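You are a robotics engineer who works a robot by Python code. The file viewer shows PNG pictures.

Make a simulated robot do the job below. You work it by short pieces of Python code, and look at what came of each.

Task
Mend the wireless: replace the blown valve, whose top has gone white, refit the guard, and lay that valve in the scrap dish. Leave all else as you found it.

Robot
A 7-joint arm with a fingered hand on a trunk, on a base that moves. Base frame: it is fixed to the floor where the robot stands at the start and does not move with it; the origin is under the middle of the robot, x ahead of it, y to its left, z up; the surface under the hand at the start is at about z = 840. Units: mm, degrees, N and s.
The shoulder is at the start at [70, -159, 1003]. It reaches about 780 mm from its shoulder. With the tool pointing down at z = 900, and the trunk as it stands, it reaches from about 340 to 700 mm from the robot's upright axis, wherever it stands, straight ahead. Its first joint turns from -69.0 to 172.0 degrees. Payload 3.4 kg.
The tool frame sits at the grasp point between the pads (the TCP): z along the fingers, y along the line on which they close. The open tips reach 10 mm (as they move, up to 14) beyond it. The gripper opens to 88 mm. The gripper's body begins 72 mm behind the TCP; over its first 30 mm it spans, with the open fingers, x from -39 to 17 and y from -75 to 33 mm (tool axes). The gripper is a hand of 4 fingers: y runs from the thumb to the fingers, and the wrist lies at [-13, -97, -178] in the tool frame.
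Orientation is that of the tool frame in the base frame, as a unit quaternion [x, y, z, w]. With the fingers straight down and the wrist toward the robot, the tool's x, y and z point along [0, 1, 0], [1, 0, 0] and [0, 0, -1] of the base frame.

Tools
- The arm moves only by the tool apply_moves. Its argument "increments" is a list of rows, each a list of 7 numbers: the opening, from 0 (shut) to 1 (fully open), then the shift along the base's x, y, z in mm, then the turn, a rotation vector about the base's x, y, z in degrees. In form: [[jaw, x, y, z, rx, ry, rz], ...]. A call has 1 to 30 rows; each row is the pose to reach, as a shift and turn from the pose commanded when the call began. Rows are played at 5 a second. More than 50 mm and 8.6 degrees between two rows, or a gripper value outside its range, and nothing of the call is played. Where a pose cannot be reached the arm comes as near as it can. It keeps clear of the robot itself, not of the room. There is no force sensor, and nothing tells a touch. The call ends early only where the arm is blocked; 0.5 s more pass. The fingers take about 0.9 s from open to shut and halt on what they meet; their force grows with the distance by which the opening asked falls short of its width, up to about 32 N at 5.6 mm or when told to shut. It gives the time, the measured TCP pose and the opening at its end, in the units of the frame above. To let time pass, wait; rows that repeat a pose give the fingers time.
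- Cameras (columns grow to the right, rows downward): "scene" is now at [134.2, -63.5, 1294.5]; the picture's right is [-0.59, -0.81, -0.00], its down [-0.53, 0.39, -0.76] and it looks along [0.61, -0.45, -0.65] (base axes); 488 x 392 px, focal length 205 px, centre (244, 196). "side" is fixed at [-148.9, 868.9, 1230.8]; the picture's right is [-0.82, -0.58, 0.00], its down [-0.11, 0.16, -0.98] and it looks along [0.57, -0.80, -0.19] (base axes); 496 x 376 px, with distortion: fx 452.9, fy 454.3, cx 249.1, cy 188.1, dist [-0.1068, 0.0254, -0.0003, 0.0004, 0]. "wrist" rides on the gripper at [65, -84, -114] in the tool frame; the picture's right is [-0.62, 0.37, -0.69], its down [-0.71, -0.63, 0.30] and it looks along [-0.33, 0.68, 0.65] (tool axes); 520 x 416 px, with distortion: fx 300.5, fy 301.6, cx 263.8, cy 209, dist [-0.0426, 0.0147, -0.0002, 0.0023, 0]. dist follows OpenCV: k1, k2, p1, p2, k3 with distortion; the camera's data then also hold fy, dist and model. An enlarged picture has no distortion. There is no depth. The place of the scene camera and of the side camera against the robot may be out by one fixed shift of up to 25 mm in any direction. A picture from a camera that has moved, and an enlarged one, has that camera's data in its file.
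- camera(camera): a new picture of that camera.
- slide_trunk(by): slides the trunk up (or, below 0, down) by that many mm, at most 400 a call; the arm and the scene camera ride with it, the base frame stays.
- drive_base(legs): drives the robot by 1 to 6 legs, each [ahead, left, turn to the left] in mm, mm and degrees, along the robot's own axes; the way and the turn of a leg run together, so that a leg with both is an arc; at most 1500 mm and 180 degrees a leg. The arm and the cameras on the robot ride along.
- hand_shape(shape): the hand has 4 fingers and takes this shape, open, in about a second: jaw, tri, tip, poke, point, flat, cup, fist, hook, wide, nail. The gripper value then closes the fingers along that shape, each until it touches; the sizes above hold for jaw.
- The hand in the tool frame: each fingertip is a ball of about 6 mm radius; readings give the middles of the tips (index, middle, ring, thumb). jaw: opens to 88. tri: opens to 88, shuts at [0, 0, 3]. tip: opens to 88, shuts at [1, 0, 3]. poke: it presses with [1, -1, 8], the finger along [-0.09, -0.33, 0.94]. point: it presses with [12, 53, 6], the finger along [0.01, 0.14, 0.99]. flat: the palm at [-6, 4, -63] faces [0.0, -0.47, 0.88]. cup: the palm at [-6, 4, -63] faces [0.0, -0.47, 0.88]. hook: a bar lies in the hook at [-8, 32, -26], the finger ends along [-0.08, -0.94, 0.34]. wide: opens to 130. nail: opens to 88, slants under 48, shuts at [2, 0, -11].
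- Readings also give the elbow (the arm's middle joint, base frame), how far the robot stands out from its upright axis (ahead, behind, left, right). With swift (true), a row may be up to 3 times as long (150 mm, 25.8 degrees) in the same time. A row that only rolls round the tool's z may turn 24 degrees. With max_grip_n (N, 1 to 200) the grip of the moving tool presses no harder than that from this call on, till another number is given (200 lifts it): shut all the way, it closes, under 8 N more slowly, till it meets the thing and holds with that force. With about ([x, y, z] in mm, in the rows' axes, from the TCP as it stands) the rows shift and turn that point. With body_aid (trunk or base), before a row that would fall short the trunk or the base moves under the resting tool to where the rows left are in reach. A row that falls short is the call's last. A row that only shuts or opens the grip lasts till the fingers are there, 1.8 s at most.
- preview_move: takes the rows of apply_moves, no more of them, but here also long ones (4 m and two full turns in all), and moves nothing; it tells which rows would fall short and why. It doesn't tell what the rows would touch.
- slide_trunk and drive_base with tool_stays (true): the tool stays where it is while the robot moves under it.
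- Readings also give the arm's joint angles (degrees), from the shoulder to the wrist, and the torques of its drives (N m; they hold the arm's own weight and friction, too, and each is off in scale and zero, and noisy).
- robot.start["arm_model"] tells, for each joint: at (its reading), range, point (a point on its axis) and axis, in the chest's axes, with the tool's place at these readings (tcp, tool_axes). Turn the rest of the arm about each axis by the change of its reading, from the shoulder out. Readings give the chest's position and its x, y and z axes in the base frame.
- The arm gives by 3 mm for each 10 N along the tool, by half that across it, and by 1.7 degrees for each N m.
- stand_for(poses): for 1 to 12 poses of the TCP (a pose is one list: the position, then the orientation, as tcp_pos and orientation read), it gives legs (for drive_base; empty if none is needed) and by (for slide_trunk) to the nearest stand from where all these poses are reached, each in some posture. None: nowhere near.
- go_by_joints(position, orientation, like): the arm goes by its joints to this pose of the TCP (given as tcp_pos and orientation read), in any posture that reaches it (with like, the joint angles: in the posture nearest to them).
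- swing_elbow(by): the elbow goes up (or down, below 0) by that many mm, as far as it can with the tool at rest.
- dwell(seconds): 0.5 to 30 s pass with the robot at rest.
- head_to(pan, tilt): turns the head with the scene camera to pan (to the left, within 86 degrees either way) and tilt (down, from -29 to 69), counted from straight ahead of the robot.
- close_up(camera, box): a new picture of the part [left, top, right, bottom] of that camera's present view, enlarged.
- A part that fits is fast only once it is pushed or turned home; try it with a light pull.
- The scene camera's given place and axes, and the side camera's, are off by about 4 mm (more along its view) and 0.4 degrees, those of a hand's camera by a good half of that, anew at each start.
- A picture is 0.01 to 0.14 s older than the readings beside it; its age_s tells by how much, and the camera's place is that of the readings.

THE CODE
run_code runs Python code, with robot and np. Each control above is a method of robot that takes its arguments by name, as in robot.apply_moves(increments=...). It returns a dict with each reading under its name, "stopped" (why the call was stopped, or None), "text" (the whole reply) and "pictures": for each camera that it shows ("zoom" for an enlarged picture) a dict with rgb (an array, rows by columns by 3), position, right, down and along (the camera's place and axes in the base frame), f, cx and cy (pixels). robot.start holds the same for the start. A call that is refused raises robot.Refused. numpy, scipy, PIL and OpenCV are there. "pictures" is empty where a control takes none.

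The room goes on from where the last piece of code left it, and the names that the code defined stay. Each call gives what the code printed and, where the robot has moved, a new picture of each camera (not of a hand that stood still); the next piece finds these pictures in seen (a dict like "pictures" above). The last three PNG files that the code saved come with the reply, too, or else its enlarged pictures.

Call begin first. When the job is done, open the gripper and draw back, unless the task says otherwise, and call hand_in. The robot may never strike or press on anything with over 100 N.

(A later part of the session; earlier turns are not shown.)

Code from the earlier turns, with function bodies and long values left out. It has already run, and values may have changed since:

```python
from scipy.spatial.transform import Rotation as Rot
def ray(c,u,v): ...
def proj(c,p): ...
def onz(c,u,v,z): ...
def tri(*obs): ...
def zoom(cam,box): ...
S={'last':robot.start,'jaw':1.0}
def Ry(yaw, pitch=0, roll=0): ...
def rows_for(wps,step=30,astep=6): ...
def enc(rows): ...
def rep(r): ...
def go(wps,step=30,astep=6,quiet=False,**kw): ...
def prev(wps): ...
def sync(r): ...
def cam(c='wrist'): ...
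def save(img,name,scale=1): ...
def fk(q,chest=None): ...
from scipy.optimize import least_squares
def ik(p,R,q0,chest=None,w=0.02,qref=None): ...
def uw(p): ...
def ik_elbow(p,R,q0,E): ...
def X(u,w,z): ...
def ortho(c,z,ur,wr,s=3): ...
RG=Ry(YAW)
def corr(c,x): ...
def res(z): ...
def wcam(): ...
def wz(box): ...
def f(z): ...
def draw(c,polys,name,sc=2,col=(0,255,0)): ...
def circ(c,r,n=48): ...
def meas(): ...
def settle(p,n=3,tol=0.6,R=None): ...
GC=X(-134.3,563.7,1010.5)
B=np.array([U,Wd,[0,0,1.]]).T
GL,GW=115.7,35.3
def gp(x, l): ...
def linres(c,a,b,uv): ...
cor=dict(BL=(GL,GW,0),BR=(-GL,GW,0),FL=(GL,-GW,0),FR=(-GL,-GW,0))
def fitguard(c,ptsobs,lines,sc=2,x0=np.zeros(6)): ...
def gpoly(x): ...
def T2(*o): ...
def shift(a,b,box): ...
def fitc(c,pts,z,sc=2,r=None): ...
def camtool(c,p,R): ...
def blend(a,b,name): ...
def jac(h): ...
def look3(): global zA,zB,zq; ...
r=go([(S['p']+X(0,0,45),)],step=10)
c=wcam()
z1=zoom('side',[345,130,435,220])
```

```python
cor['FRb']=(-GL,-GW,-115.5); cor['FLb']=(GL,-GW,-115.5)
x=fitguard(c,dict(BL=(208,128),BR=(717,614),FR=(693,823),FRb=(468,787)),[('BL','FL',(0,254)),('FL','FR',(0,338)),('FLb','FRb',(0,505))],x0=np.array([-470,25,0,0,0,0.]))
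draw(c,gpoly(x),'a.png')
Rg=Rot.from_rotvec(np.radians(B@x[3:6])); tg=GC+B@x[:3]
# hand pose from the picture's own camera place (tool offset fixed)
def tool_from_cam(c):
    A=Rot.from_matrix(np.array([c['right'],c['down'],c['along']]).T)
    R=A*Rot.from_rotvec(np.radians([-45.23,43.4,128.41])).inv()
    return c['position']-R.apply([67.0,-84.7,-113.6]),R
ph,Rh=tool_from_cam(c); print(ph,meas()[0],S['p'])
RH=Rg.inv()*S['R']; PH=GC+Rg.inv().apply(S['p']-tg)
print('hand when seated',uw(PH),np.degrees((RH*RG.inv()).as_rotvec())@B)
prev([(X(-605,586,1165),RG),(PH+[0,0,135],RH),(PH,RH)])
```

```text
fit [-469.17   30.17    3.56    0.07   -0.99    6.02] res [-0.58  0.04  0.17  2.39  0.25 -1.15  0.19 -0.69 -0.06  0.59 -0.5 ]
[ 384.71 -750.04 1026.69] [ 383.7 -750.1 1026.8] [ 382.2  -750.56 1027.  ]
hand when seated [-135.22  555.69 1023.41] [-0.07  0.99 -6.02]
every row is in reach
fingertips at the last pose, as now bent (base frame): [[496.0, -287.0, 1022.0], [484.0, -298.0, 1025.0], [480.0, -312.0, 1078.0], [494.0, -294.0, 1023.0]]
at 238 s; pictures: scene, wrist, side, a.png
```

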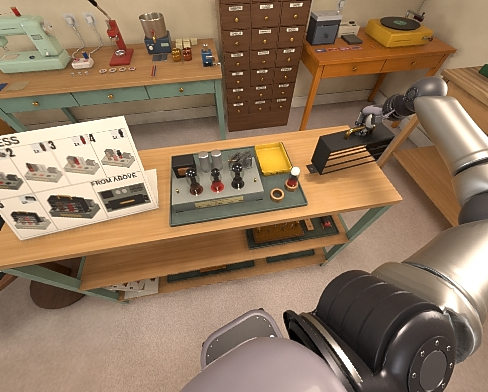

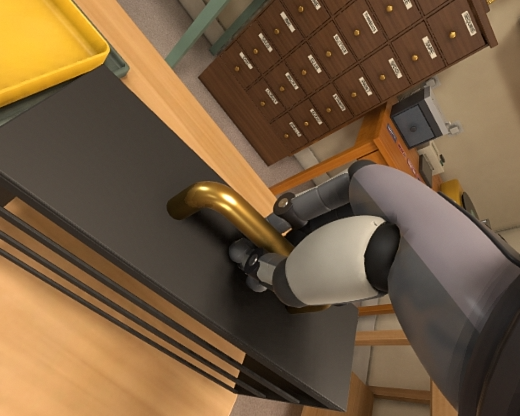

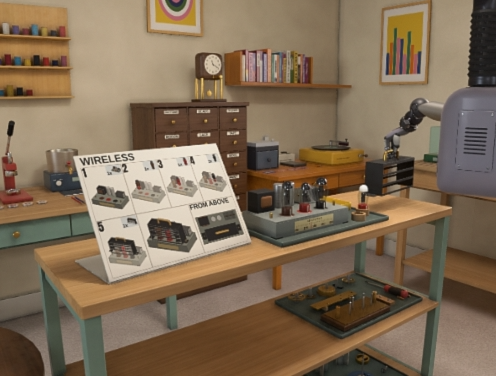

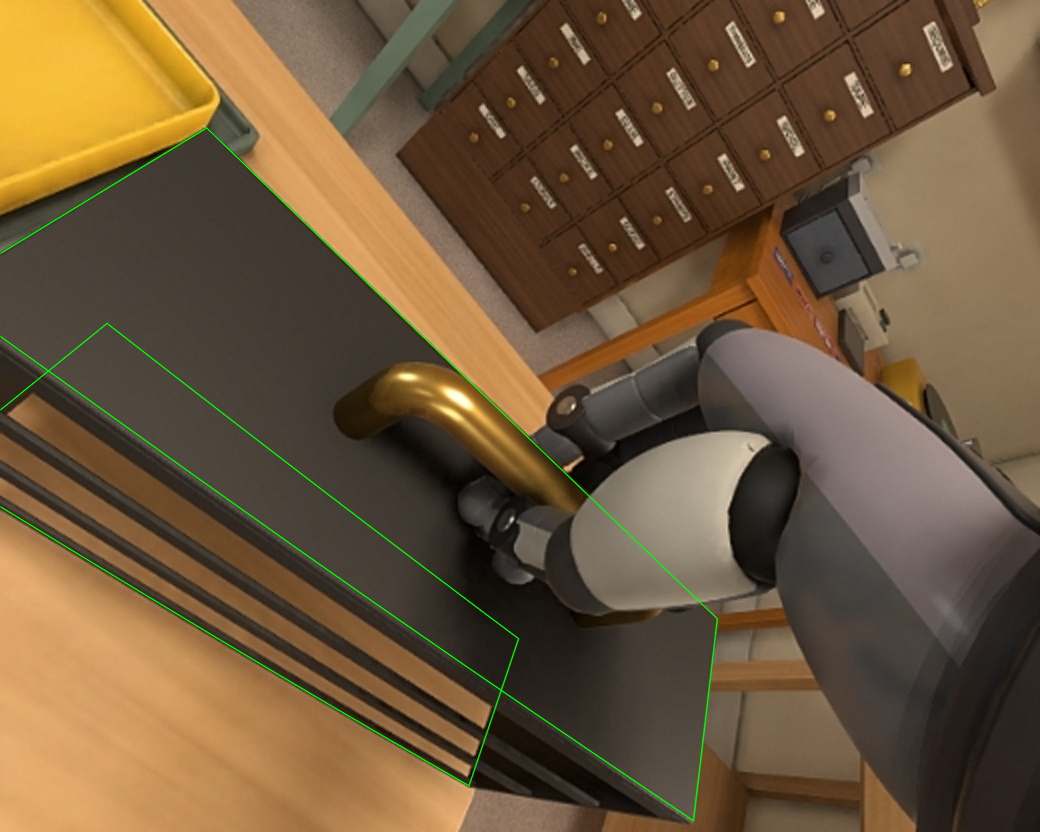

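```python
PH=GC+Rg.inv().apply((ph+meas()[0])/2-tg); print(uw(PH))
go([(X(-605,586,1162),RG)],step=14)
go([(PH+[0,0,138],RH)],step=18)
go([(PH+[0,0,112],RH)],step=8)
r=robot.head_to(pan=-17,tilt=52); robot.dwell(seconds=0.5)
c=wcam(); save(c['rgb'],'a.png',2)
z1=zoom('side',[235,125,365,235]); save(z1['rgb'],'b.png',1.5)
z2=zoom('scene',[190,130,310,226]); save(z2['rgb'],'c.png',2)
```

```text
[-134.34  557.56 1023.17]
t 240.5 tcp [ 380.1 -751.8 1161. ] err [-2.1  -1.24 -1.  ] rot err [-0.07  0.09  0.11] open 0.0 stopped None
  q [141.1, 85.1, 67.1, 61.0, -94.5, -79.9, -10.0] tau [6.99, -10.99, 6.87, 0.7, 0.33, 0.75, 0.06]
t 246.5 tcp [ 495.1 -291.7 1161.9] err [1.69 0.65 0.73] rot err [0.18 0.02 0.38] open 0.0 stopped None
  q [128.3, 44.3, 69.9, 101.8, -98.3, -82.8, 77.8] tau [12.51, -1.67, 7.29, -3.07, -0.65, 0.35, 0.09]
t 247.8 tcp [ 492.5 -293.  1135.3] err [-0.91 -0.65  0.13] rot err [ 0.05 -0.21  0.28] open 0.0 stopped None
  q [126.2, 45.5, 68.9, 104.7, -101.2, -81.1, 80.5] tau [11.49, -2.26, 7.45, -2.85, -0.67, 0.36, 0.13]
at 249 s; pictures: scene, wrist, side, a.png, b.png, c.png
```

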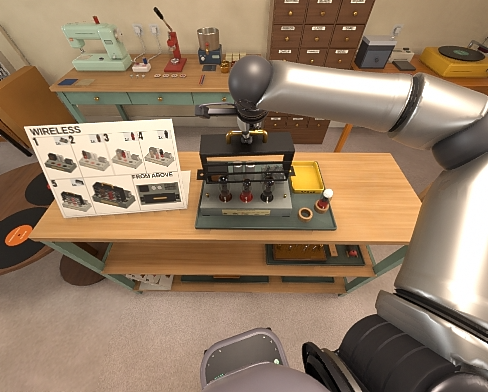

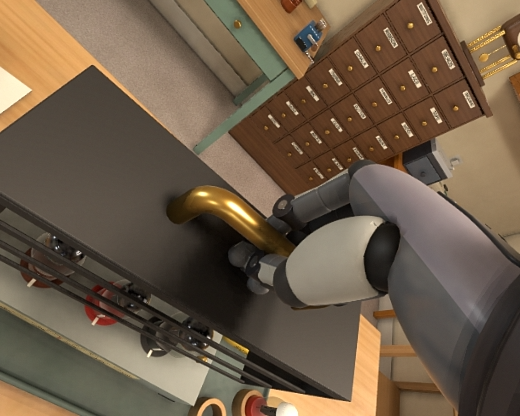

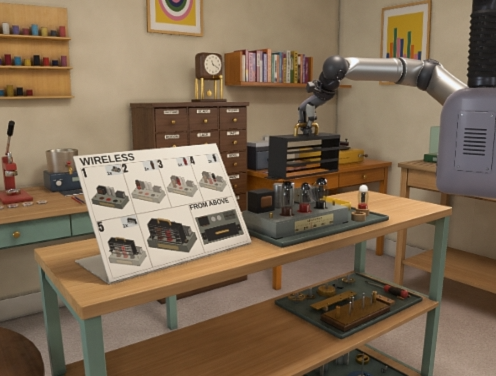

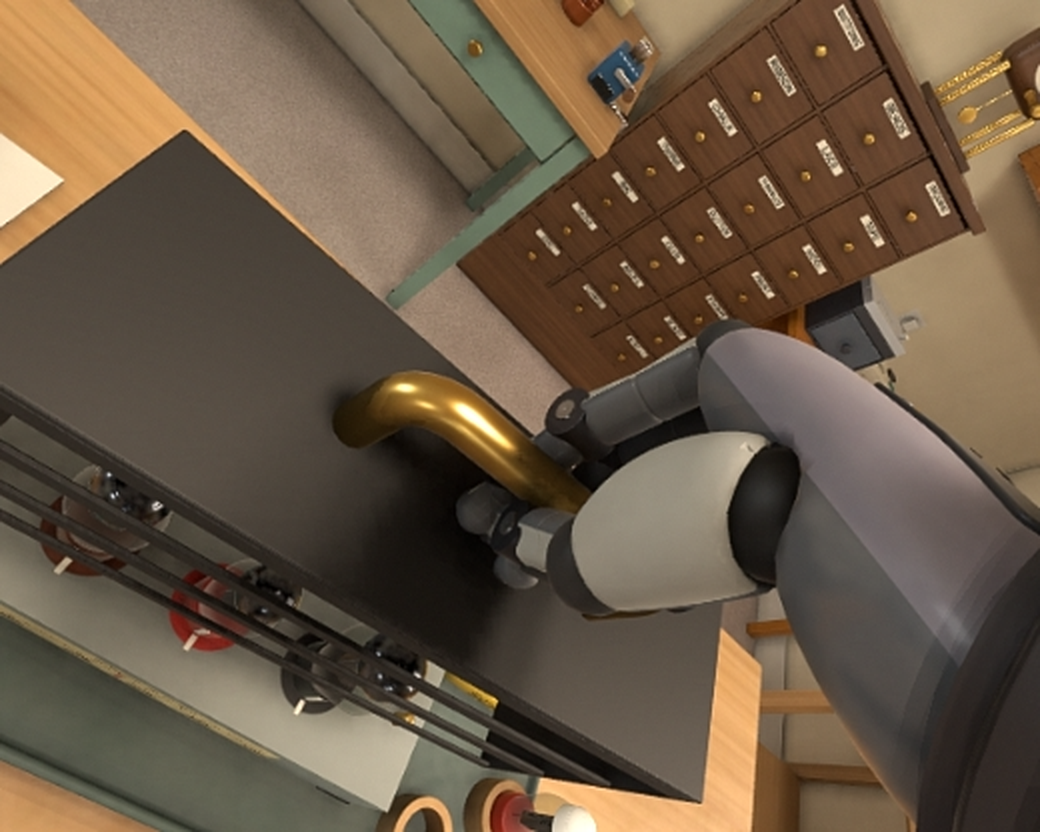

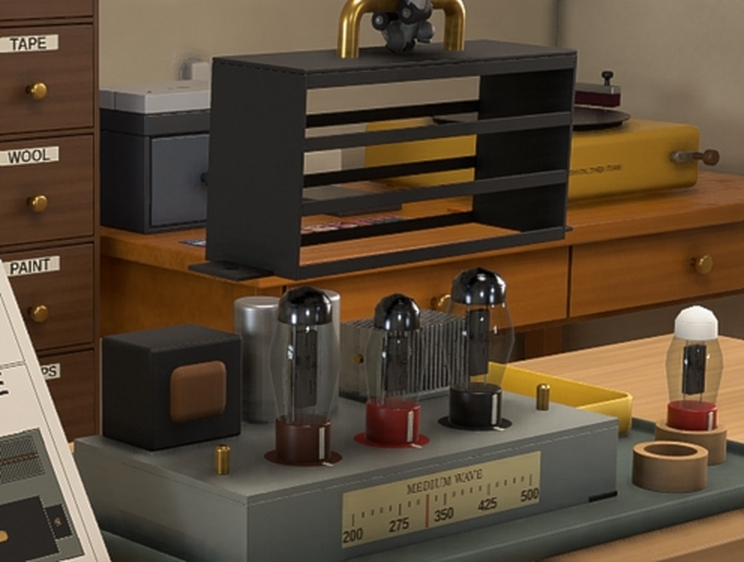

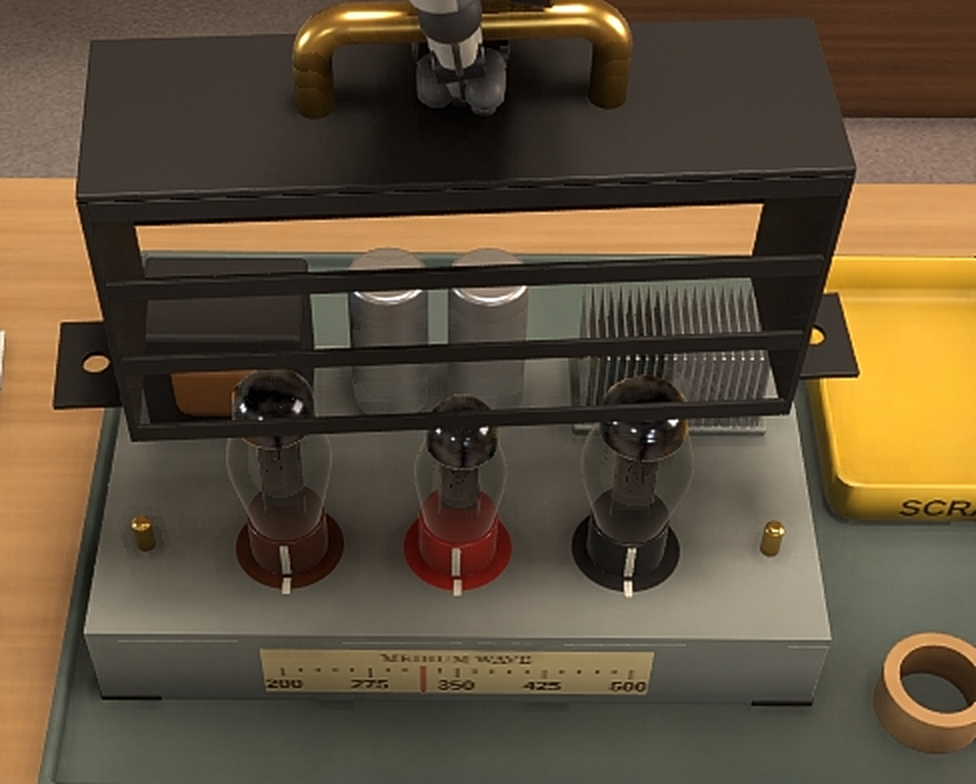

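```python
r=go([(S['p']+[0,0,15],)],step=6); print(r['fingertips'])
c0_=wcam()
r=go([(None,),(None,),(None,)],max_grip_n=200); print(r['fingertips'])
robot.dwell(seconds=1.5); c1=wcam()
robot.dwell(seconds=3); c=wcam(); save(c['rgb'],'a.png',2)
print(shift(c0_,c1,(160,190,200,225)),shift(c1,c,(160,190,200,225)),shift(c1,c,(335,385,360,403)))
```

```text
t 251.1 tcp [ 494.7 -292.6 1150.9] err [ 1.29 -0.25  0.73] rot err [ 0.05 -0.21  0.28] open 0.0 stopped None
  q [127.6, 44.9, 69.5, 103.2, -99.5, -82.1, 79.1] tau [12.28, -1.42, 7.47, -2.63, -0.64, 0.27, 0.11]
[[6.8, -0.6, 0.9], [-8.3, -7.2, -4.4], [-20.8, -3.0, -55.3], [-1.3, 1.8, -1.2]]
t 251.9 tcp [ 494.6 -292.7 1150.9] err [ 1.19 -0.35  0.73] rot err [ 0.05 -0.21  0.28] open 0.0 stopped None
  q [127.6, 45.0, 69.5, 103.3, -99.5, -82.1, 79.1] tau [11.75, -1.91, 7.56, -3.0, -0.62, 0.3, 0.09]
[[6.2, -1.1, 0.9], [-8.3, -7.2, -4.4], [-20.8, -3.0, -55.3], [-1.2, 3.4, -0.3]]
(array([ 2.2, -2. ]), 0.98) (array([-1.2,  1.4]), 0.99) (array([-0.8, -4.4]), 0.99)
at 256 s; pictures: scene, wrist, side, a.png
```

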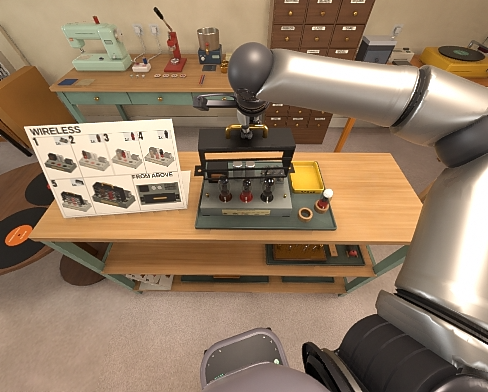

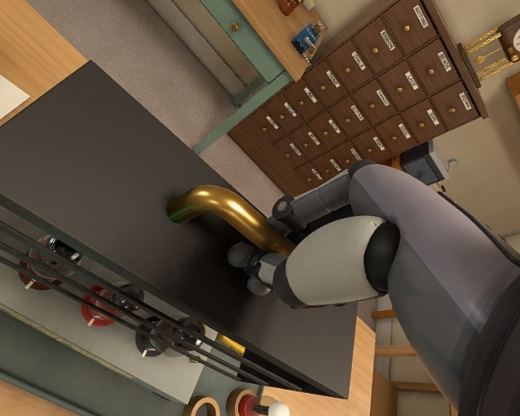

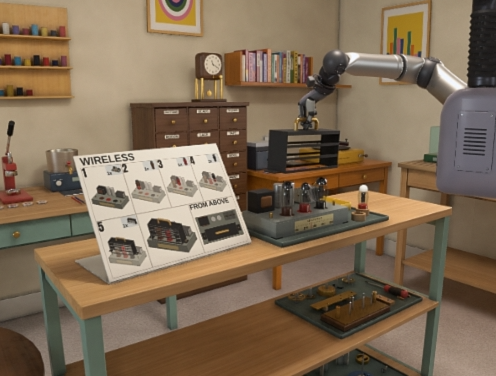

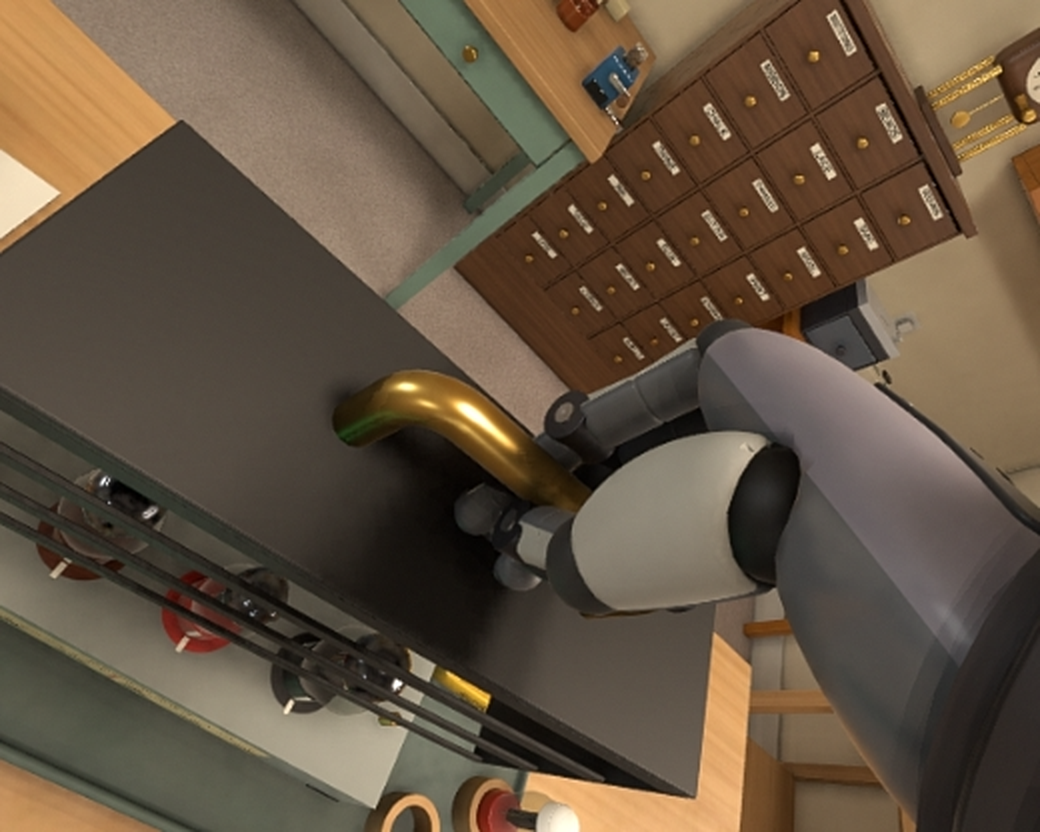

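```python
cs=[c]
for k in range(4):
    r=robot.dwell(seconds=2); cs.append(wcam())
    print(r['t'],shift(cs[-2],cs[-1],(160,190,200,225)),shift(cs[-2],cs[-1],(335,385,360,403)),shift(cs[-2],cs[-1],(78,50,104,72)),r['fingertips'])
c=cs[-1]; save(c['rgb'],'a.png',2)
z1=zoom('side',[290,95,330,135]); save(z1['rgb'],'b.png',1.5)
```

```text
258.4 (array([ 0.6, -0.6]), 1.0) (array([-0.4,  1.8]), 0.99) (array([ 1.4, -0.6]), 0.99) [[6.0, -1.6, 1.0], [-7.9, -7.3, -3.7], [-20.8, -3.0, -55.3], [-1.2, 3.4, -0.3]]
260.4 (array([ 0.2, -0.2]), 1.0) (array([0., 0.]), 1.0) (array([ 0.2, -0.2]), 1.0) [[6.0, -1.6, 1.0], [-7.9, -7.3, -3.7], [-20.8, -3.0, -55.3], [-1.2, 3.4, -0.3]]
262.4 (array([-0.2, -0.4]), 0.97) (array([-0.6, -1. ]), 0.99) (array([-0.4, -0.8]), 1.0) [[6.7, -1.4, 0.5], [-7.9, -7.3, -3.7], [-20.8, -3.0, -55.3], [-1.2, 3.4, -0.3]]
264.4 (array([0., 0.]), 1.0) (array([0., 0.]), 1.0) (array([0., 0.]), 1.0) [[6.7, -1.4, 0.5], [-7.9, -7.3, -3.7], [-20.8, -3.0, -55.3], [-1.2, 3.4, -0.3]]
at 264 s; pictures: scene, wrist, side, a.png, b.png
```

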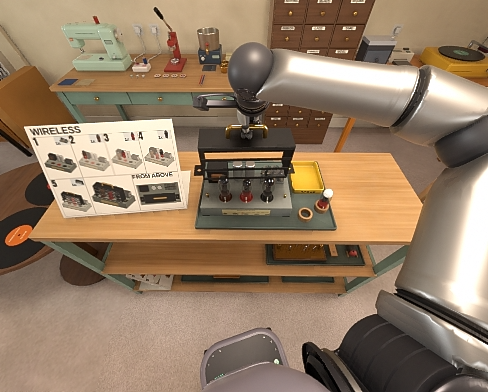

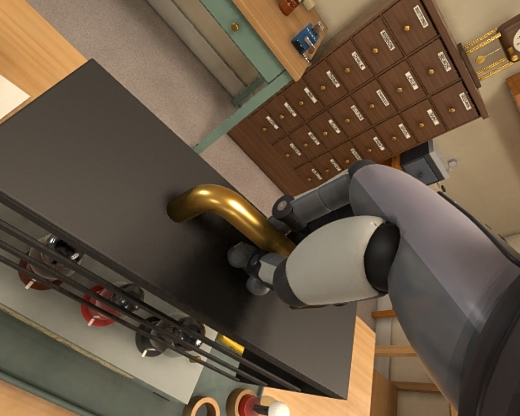

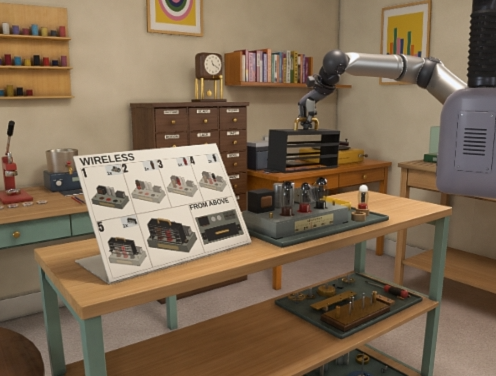

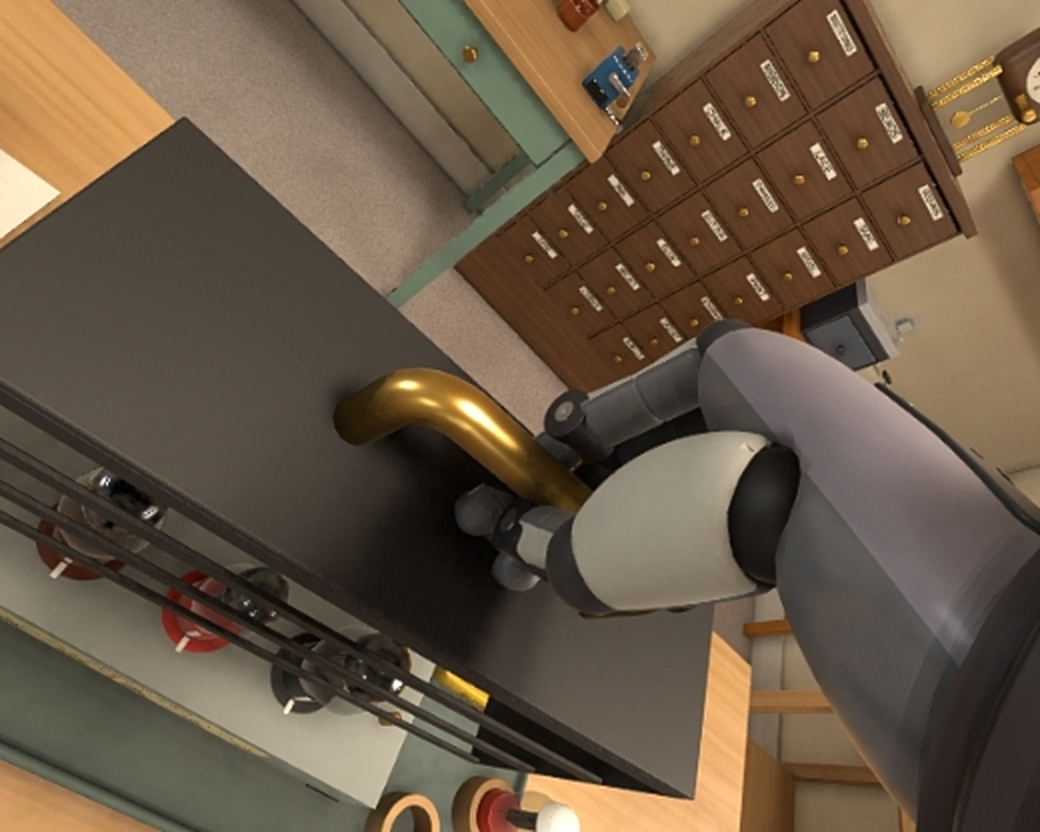

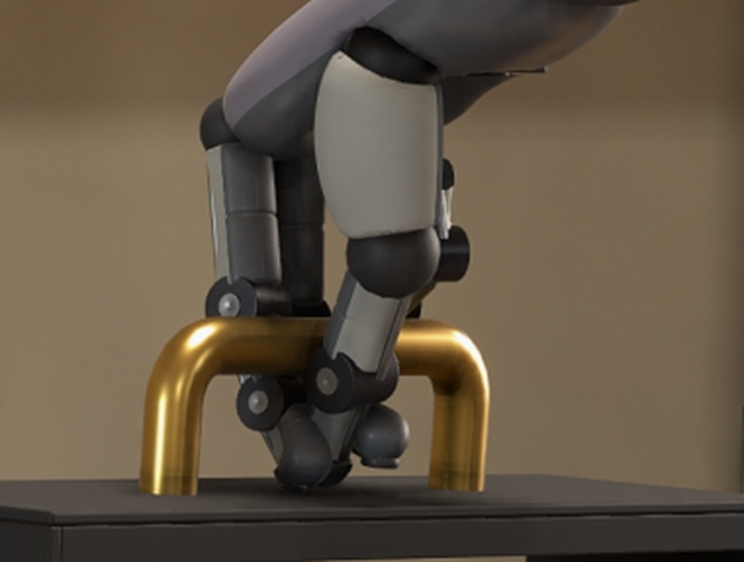

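```python
x=fitguard(c,dict(BL=(183,117),BR=(715,611),FR=(694,798),FRb=(471,763)),[('BL','FL',(0,249)),('FL','FR',(0,378)),('FLb','FRb',(0,520))],x0=np.array([0,0,125,0,0,0.]))
draw(c,gpoly(x),'a.png')
Rg=Rot.from_rotvec(np.radians(B@x[3:6])); tg=GC+B@x[:3]
RH=Rg.inv()*S['R']; PH=GC+Rg.inv().apply(S['p']-tg)
print('hand when seated',uw(PH),np.degrees((RH*RG.inv()).as_rotvec())@B)
go([(PH+[0,0,125],RH)],step=3,astep=1)
go([(PH+[0,0,108],RH)],step=6); robot.dwell(seconds=1)
c=wcam(); draw(c,gpoly(np.array([0,0,108,0,0,0.])),'b.png')
z2=zoom('scene',[190,130,310,226]); save(z2['rgb'],'c.png',2)
```

```text
fit [ -0.15  -1.2  130.05  -1.69   1.79   3.37] res [ 0.65  0.36  0.15 -3.96 -0.44  2.45 -0.53  0.27 -0.07 -0.3   0.16]
hand when seated [-133.61  559.08 1020.25] [ 1.5  -0.89 -9.41]
t 265.7 tcp [ 494.5 -291.3 1145.6] err [-0.58  0.79  0.35] rot err [ 0.17 -0.03  0.11] open 0.0 stopped None
  q [127.3, 42.0, 68.6, 100.5, -97.9, -84.8, 80.9] tau [12.5, -1.96, 7.18, -3.25, -0.53, 0.16, 0.11]
t 266.7 tcp [ 495.7 -291.4 1128.5] err [0.62 0.69 0.25] rot err [ 0.23 -0.13  0.1 ] open 0.0 stopped None
  q [126.2, 42.2, 67.2, 101.9, -99.4, -83.1, 82.7] tau [11.83, -1.12, 7.33, -2.62, -0.66, 0.26, 0.13]
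at 268 s; pictures: scene, wrist, side, a.png, b.png, c.png
```

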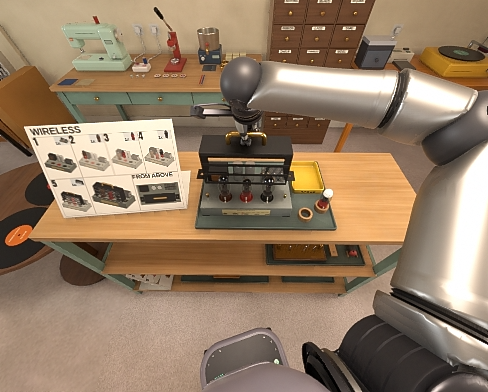

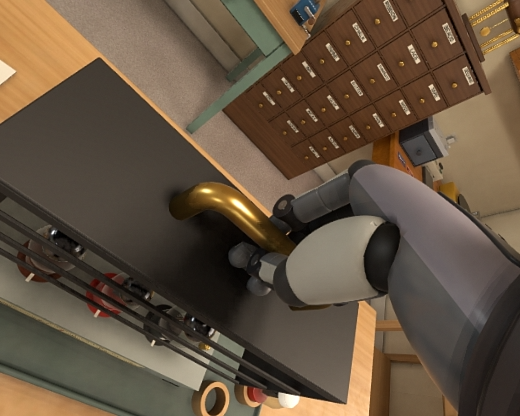

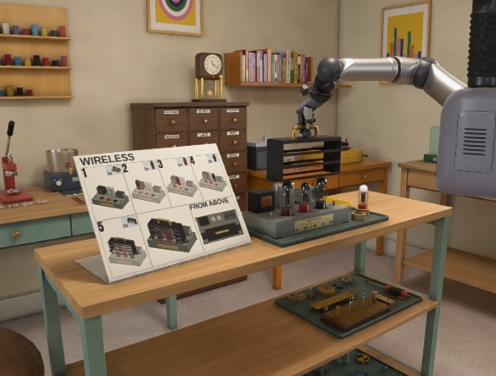

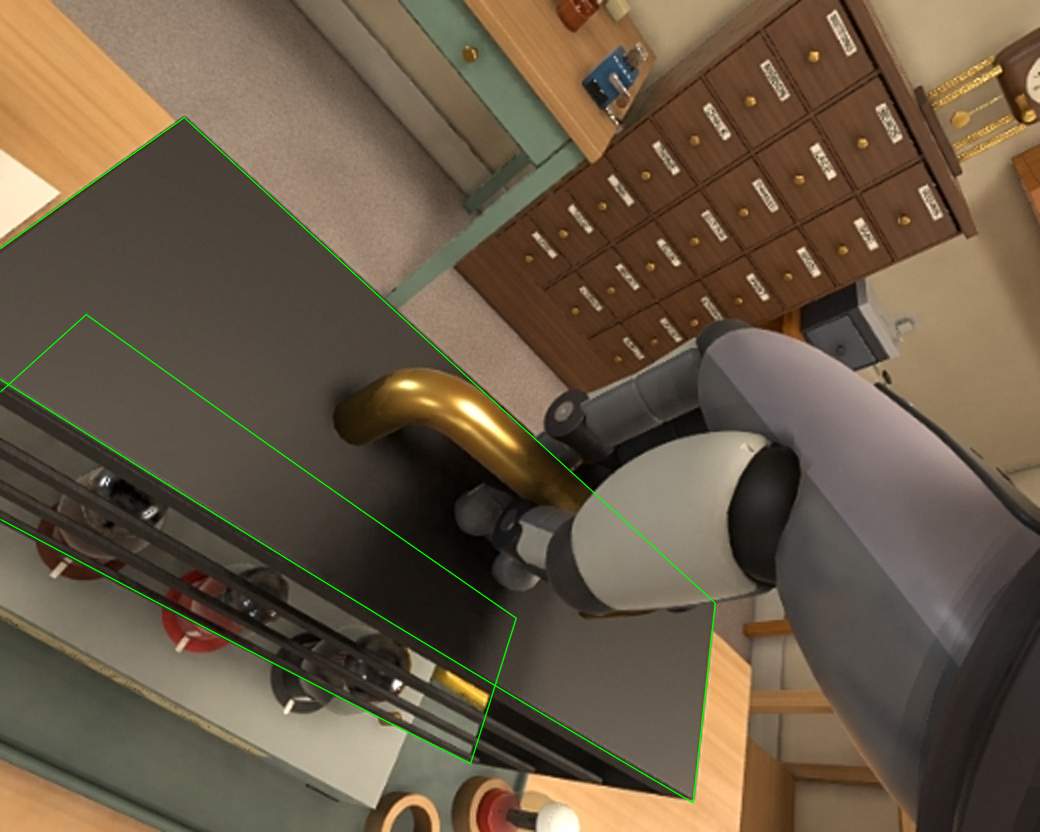

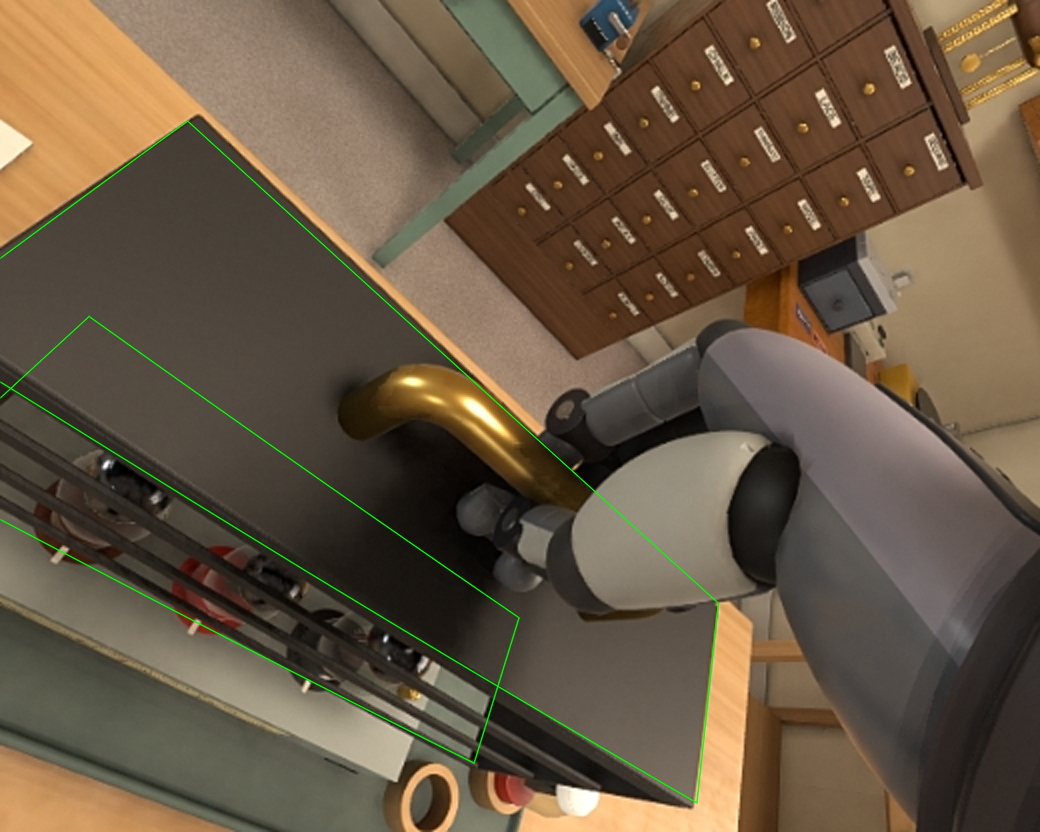

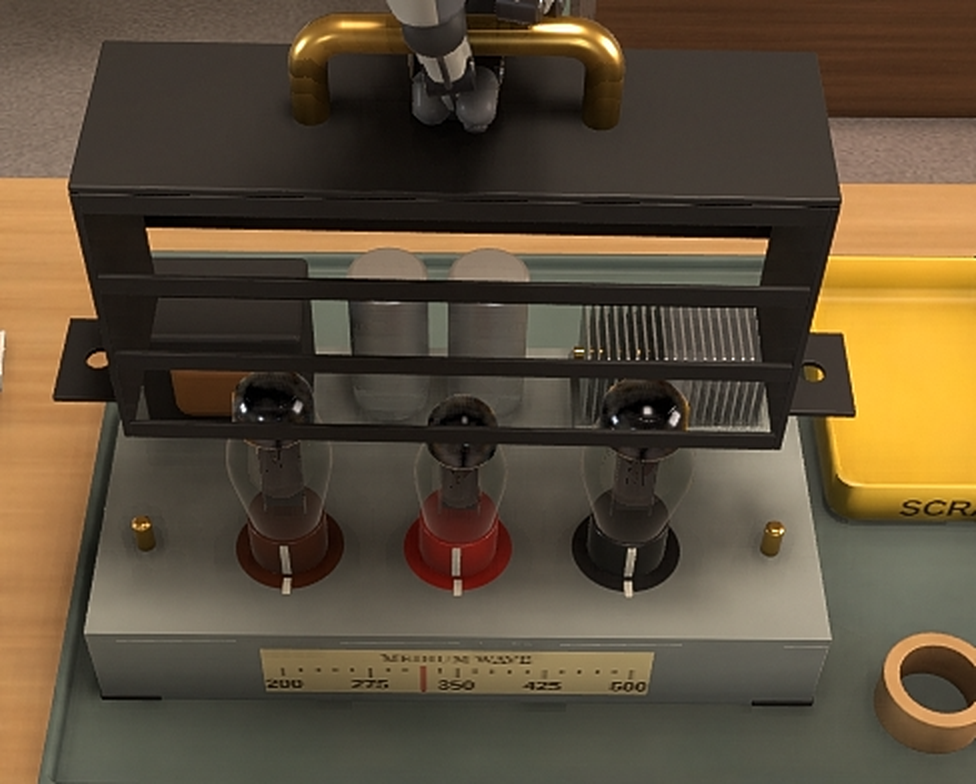

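```python
go([(PH+[0,0,60],RH)],step=6); robot.dwell(seconds=0.5)
c=wcam(); draw(c,gpoly(np.array([0,0,60,0,0,0.])),'d.png'); print(shift(cs[-1],c,(160,190,200,225)))
go([(PH+[0,0,25],RH)],step=5); robot.dwell(seconds=1)
def look4(h):
    global c,z1,z2,zl,zr
    c=wcam(); draw(c,gpoly(np.array([0,0,h,0,0,0.])),'a.png')
    z1=zoom('side',[255,165,350,236]); save(z1['rgb'],'b.png',2)
    zl=zoom('scene',[196,176,222,202]); zr=zoom('scene',[274,176,300,202])
    save(np.hstack([zl['rgb'],zr['rgb']]),'c.png')
look4(25)
```

```text
t 269.8 tcp [ 495.9 -290.7 1078.7] err [ 0.82  1.39 -1.55] rot err [ 0.23 -0.13  0.1 ] open 0.0 stopped None
  q [121.5, 43.2, 64.9, 105.4, -104.9, -79.6, 87.6] tau [12.01, -0.97, 7.39, -2.31, -0.7, 0.21, 0.13]
(array([ 2.4, -2.6]), 0.99)
t 272.0 tcp [ 495.4 -292.1 1046.3] err [ 0.32 -0.01  1.05] rot err [ 0.23 -0.13  0.1 ] open 0.0 stopped None
  q [117.9, 43.5, 63.5, 106.6, -108.9, -77.3, 90.5] tau [12.18, -1.56, 7.5, -2.04, -0.68, 0.19, 0.13]
at 273 s; pictures: scene, wrist, side, a.png, b.png, c.png
```

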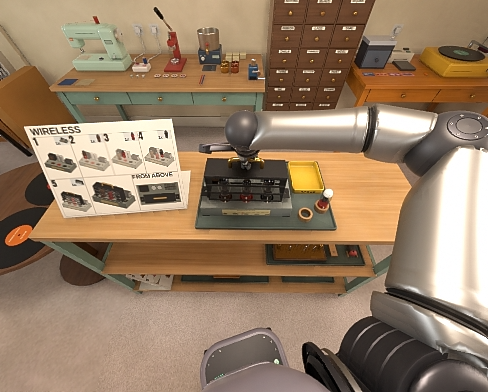

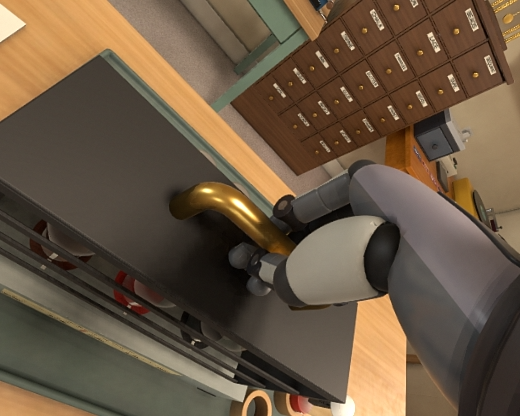

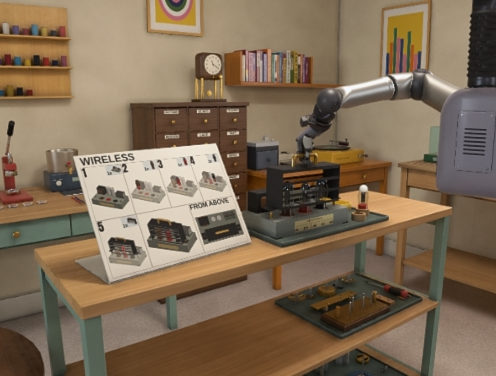

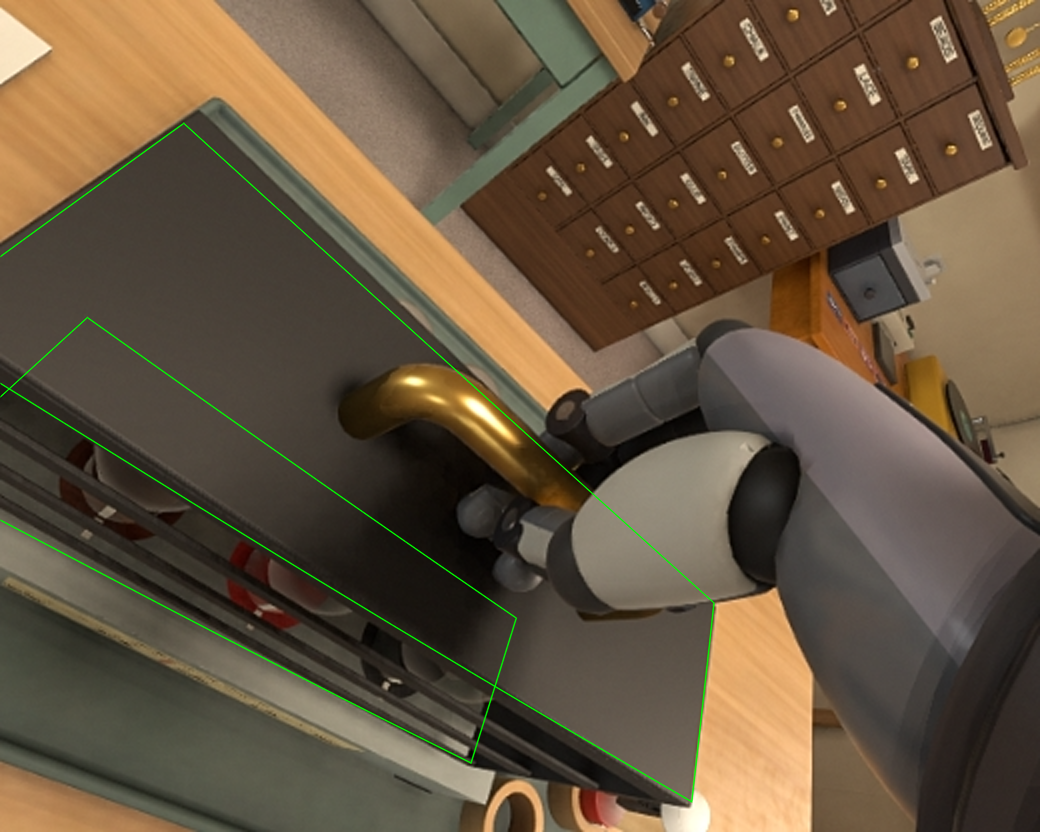

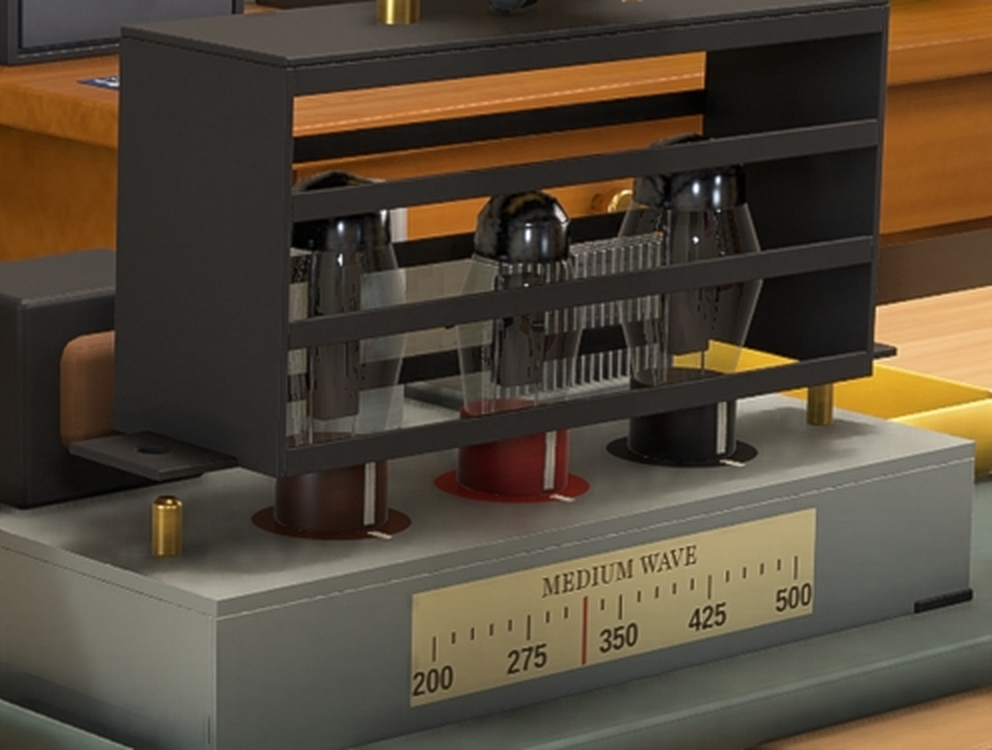

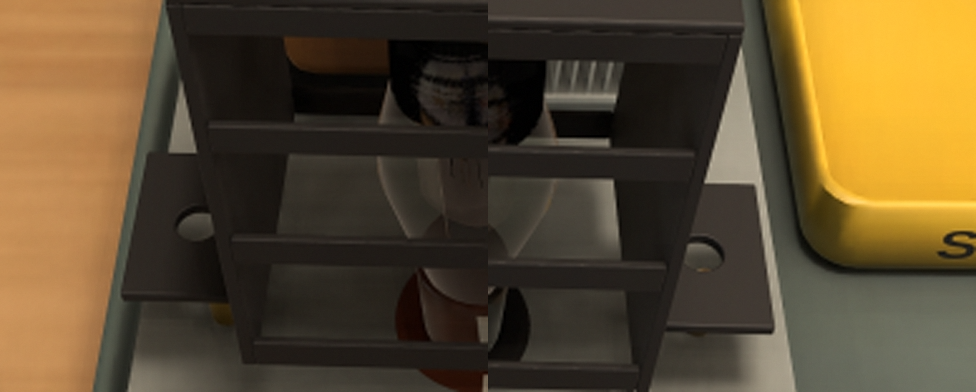

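```python
x=fitguard(c,dict(BL=(198,112),BR=(716,612),FR=(690,805),FRb=(476,757)),[('BL','FL',(0,243)),('FL','FR',(0,358)),('FLb','FRb',(0,503))],x0=np.array([0,0,25,0,0,0.]))
PL=X(-5.3,563.8,911.5); PR=X(-264.2,562.3,911.5)
hl,hr=(129.5,0,-113.5),(-129.5,0,-113.5)
print('holes by wrist',uw(gp(x,hl)),uw(gp(x,hr)))
def calib(cz,obs,sc):
    def f(d):
        cc=dict(cz);cc['position']=cz['position']+d
        return np.r_[np.concatenate([proj(cc,p)[0]-np.array(uv)/sc for p,uv in obs]),d*0.01]
    s=least_squares(f,np.zeros(3)); print('calib',s.x,s.fun); return s.x
dS=calib(z2,[(PL,(141,521)),(PR,(774,527)),(X(-283.9,517.6,894.6),(832,638)),(X(-134.5,543,895.5),(457,588))],2)
def sh(cz,d): cc=dict(cz);cc['position']=cz['position']+d; return cc
print('holes by scene',uw(onz(sh(zl,dS),197,223,gp(x,hl)[2])),uw(onz(sh(zr,dS),216,253,gp(x,hr)[2])))
dD=calib(z1,[(PL,(168,498)),(X(-264.2,562.3,895),(819,421)),(X(-283.9,517.6,894.6),(975,441)),(X(-134.5,563.4,895),(512,484))],2)
p,e=tri((sh(zl,dS),197,223),(sh(z1,dD),155/2,449/2)); print('left hole tri',uw(p),e)
```

```text
fit [ 0.39  0.84 26.54 -1.25  0.06 -1.19] res [-0.33 -0.07  1.48 -2.68  0.47  0.65 -2.98  1.38  1.2  -0.49  1.51]
holes by wrist [ -4.34 569.72 923.74] [-263.29  564.34  923.4 ]
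calib [  3.36  16.09 -11.03] [-0.07  1.34  0.32 -1.11 -0.33  0.28  0.08 -0.51  0.03  0.16 -0.11]
holes by scene [ -1.8  568.41 923.74] [-261.54  559.33  923.4 ]
calib [21.38  8.15 -6.34] [ 0.36 -1.08 -0.09  0.64  0.49  0.24 -0.77  0.31  0.21  0.08 -0.06]
left hole tri [ -2.42 566.9  924.81] [0.6, 0.6]
at 273 s; pictures: none, as the robot has not moved
```

```python
def adjust(d,rv,about,step=2):
    Rr=Rot.from_rotvec(np.radians(B@np.array(rv,float)))
    return go([(about+Rr.apply(S['p']-about)+X(*d),Rr*S['R']),(None,)],step=step,astep=0.6)
adjust((-2.8,-0.5,0),(0.6,0,1.2),X(-134.5,563,923))
adjust((0,0,-7),(0,0,0),S['p']); robot.dwell(seconds=1)
look4(18)
```

```text
t 274.1 tcp [ 495.9 -296.4 1045.3] err [ 0.94 -1.34  0.01] rot err [ 0.22 -0.07  0.14] open 0.0 stopped None
  q [118.0, 44.5, 63.3, 106.5, -108.4, -76.3, 88.2] tau [12.39, -0.97, 7.68, -1.96, -0.63, 0.2, 0.11]
t 275.2 tcp [ 496.7 -295.4 1038.2] err [ 1.74 -0.34 -0.09] rot err [ 0.22 -0.07  0.14] open 0.0 stopped None
  q [117.5, 44.3, 62.8, 106.6, -109.1, -75.8, 89.0] tau [12.06, -0.86, 7.47, -1.95, -0.67, 0.19, 0.12]
at 276 s; pictures: scene, wrist, side, a.png, b.png, c.png
```

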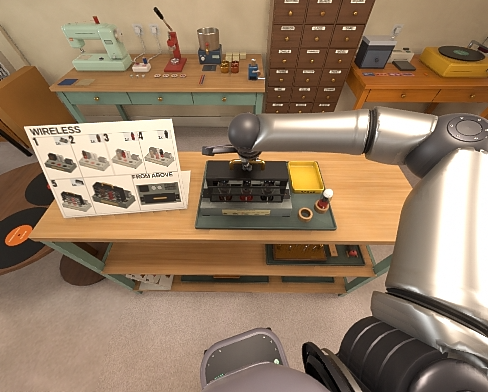

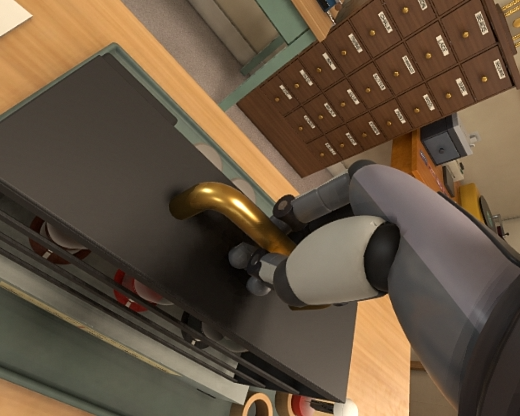

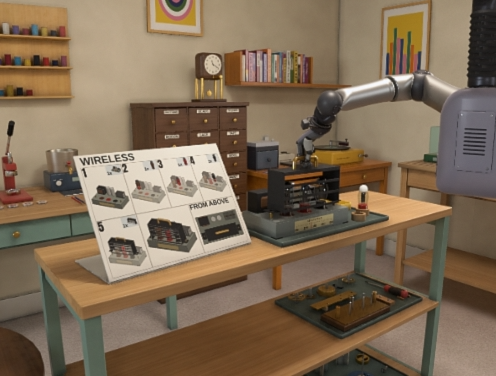

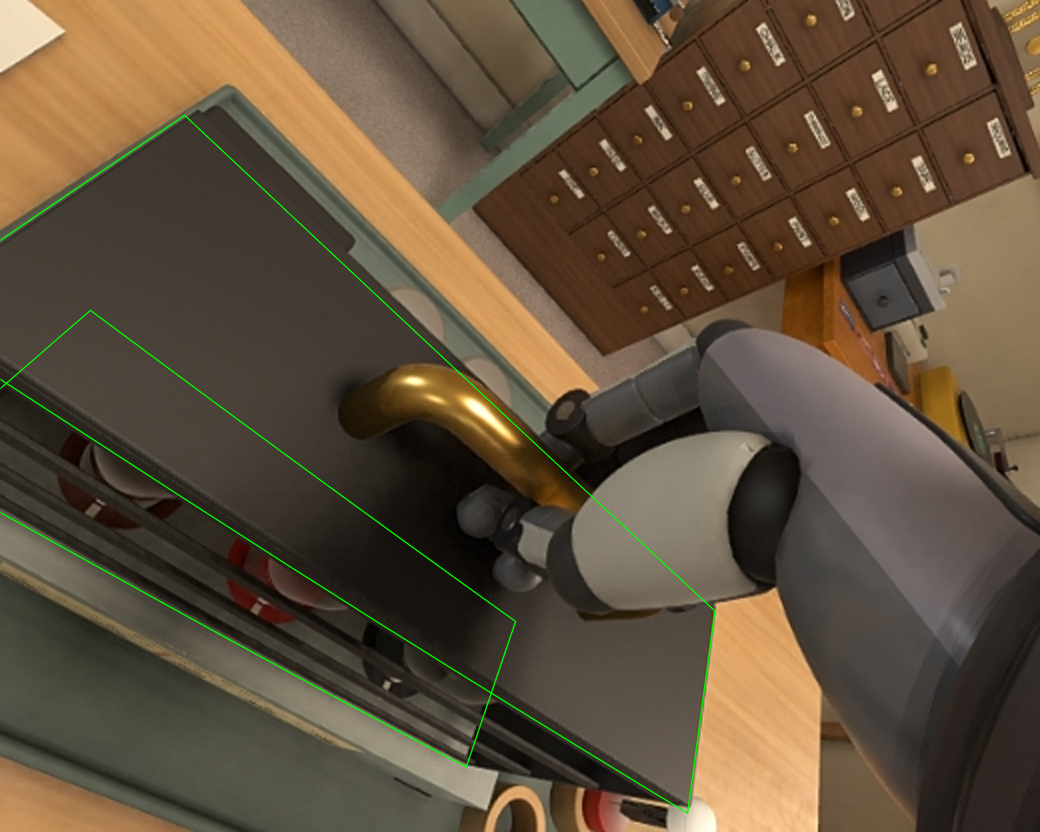

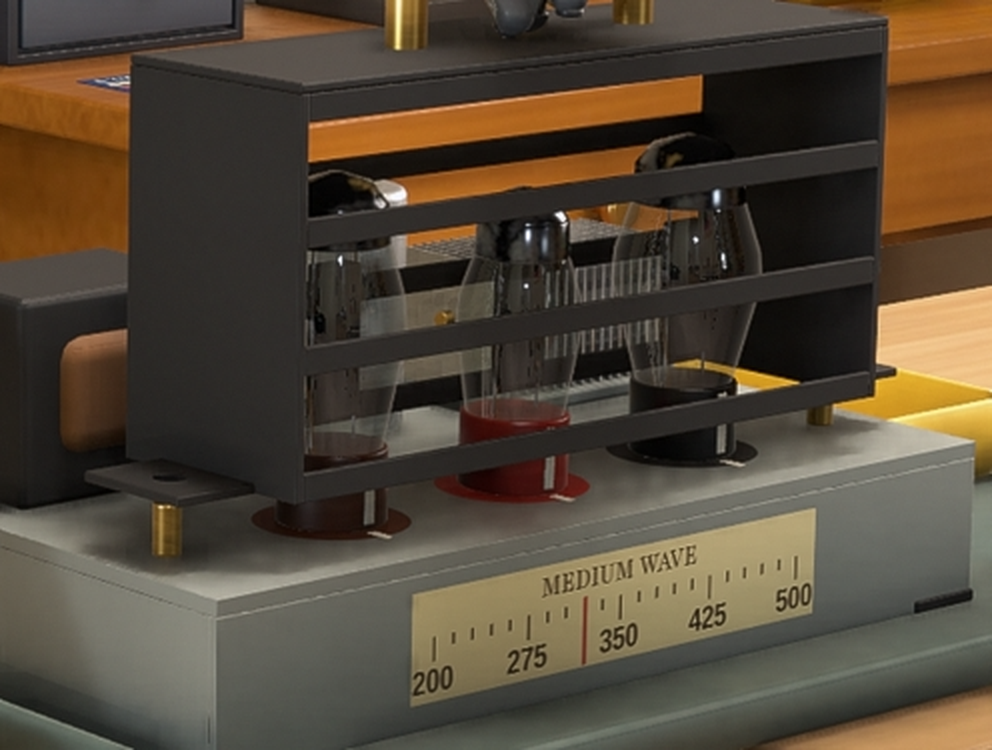

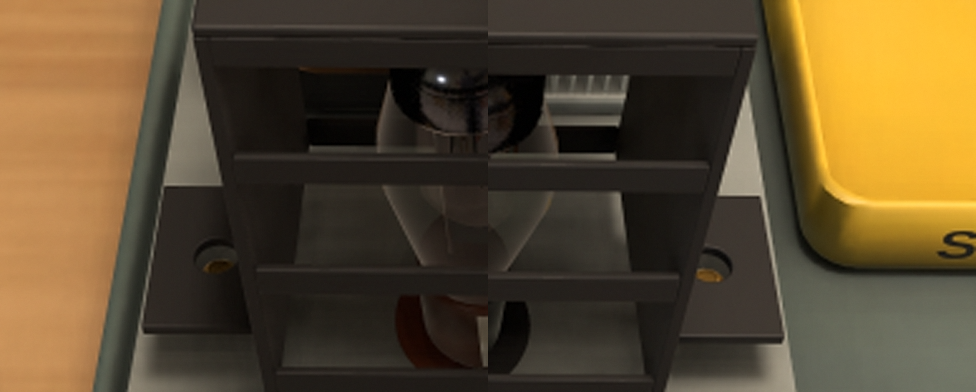

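```python
adjust((0,0.3,-3),(0,0,0),S['p'],step=1.5)
for k in range(3):
    r=go([(S['p']+X(0,0,-3),),(None,)],step=1.5)
    if r['joint torques'][2]<6.0: break
robot.dwell(seconds=0.5); look4(6)
```

```text
t 277.1 tcp [ 494.7 -294.4 1035.7] err [-0.55  0.75  0.41] rot err [0.16 0.03 0.14] open 0.0 stopped None
  q [117.2, 44.1, 62.6, 106.5, -109.4, -75.5, 89.2] tau [12.16, -1.75, 7.6, -2.47, -0.67, 0.21, 0.12]
t 278.0 tcp [ 494.6 -294.7 1031.7] err [-0.65  0.45 -0.59] rot err [ 0.32 -0.    0.14] open 0.0 stopped None
  q [117.0, 44.2, 62.3, 106.8, -109.8, -75.3, 89.7] tau [12.37, -1.78, 7.78, -2.13, -0.57, 0.11, 0.09]
t 278.7 tcp [ 495.9 -296.7 1030.6] err [ 0.65 -1.55  1.31] rot err [ 0.32 -0.    0.04] open 0.0 stopped None
  q [116.8, 44.2, 62.1, 106.8, -110.0, -75.0, 89.8] tau [12.18, -1.08, 7.48, -2.53, -0.69, 0.21, 0.04]
t 279.6 tcp [ 494.6 -296.2 1024.8] err [-0.65 -1.05 -1.49] rot err [0.26 0.09 0.04] open 0.0 stopped None
  q [116.4, 44.1, 61.8, 106.9, -110.4, -74.6, 90.3] tau [12.18, -1.73, 7.79, -2.52, -0.63, 0.2, 0.03]
at 280 s; pictures: scene, wrist, side, a.png, b.png, c.png
```

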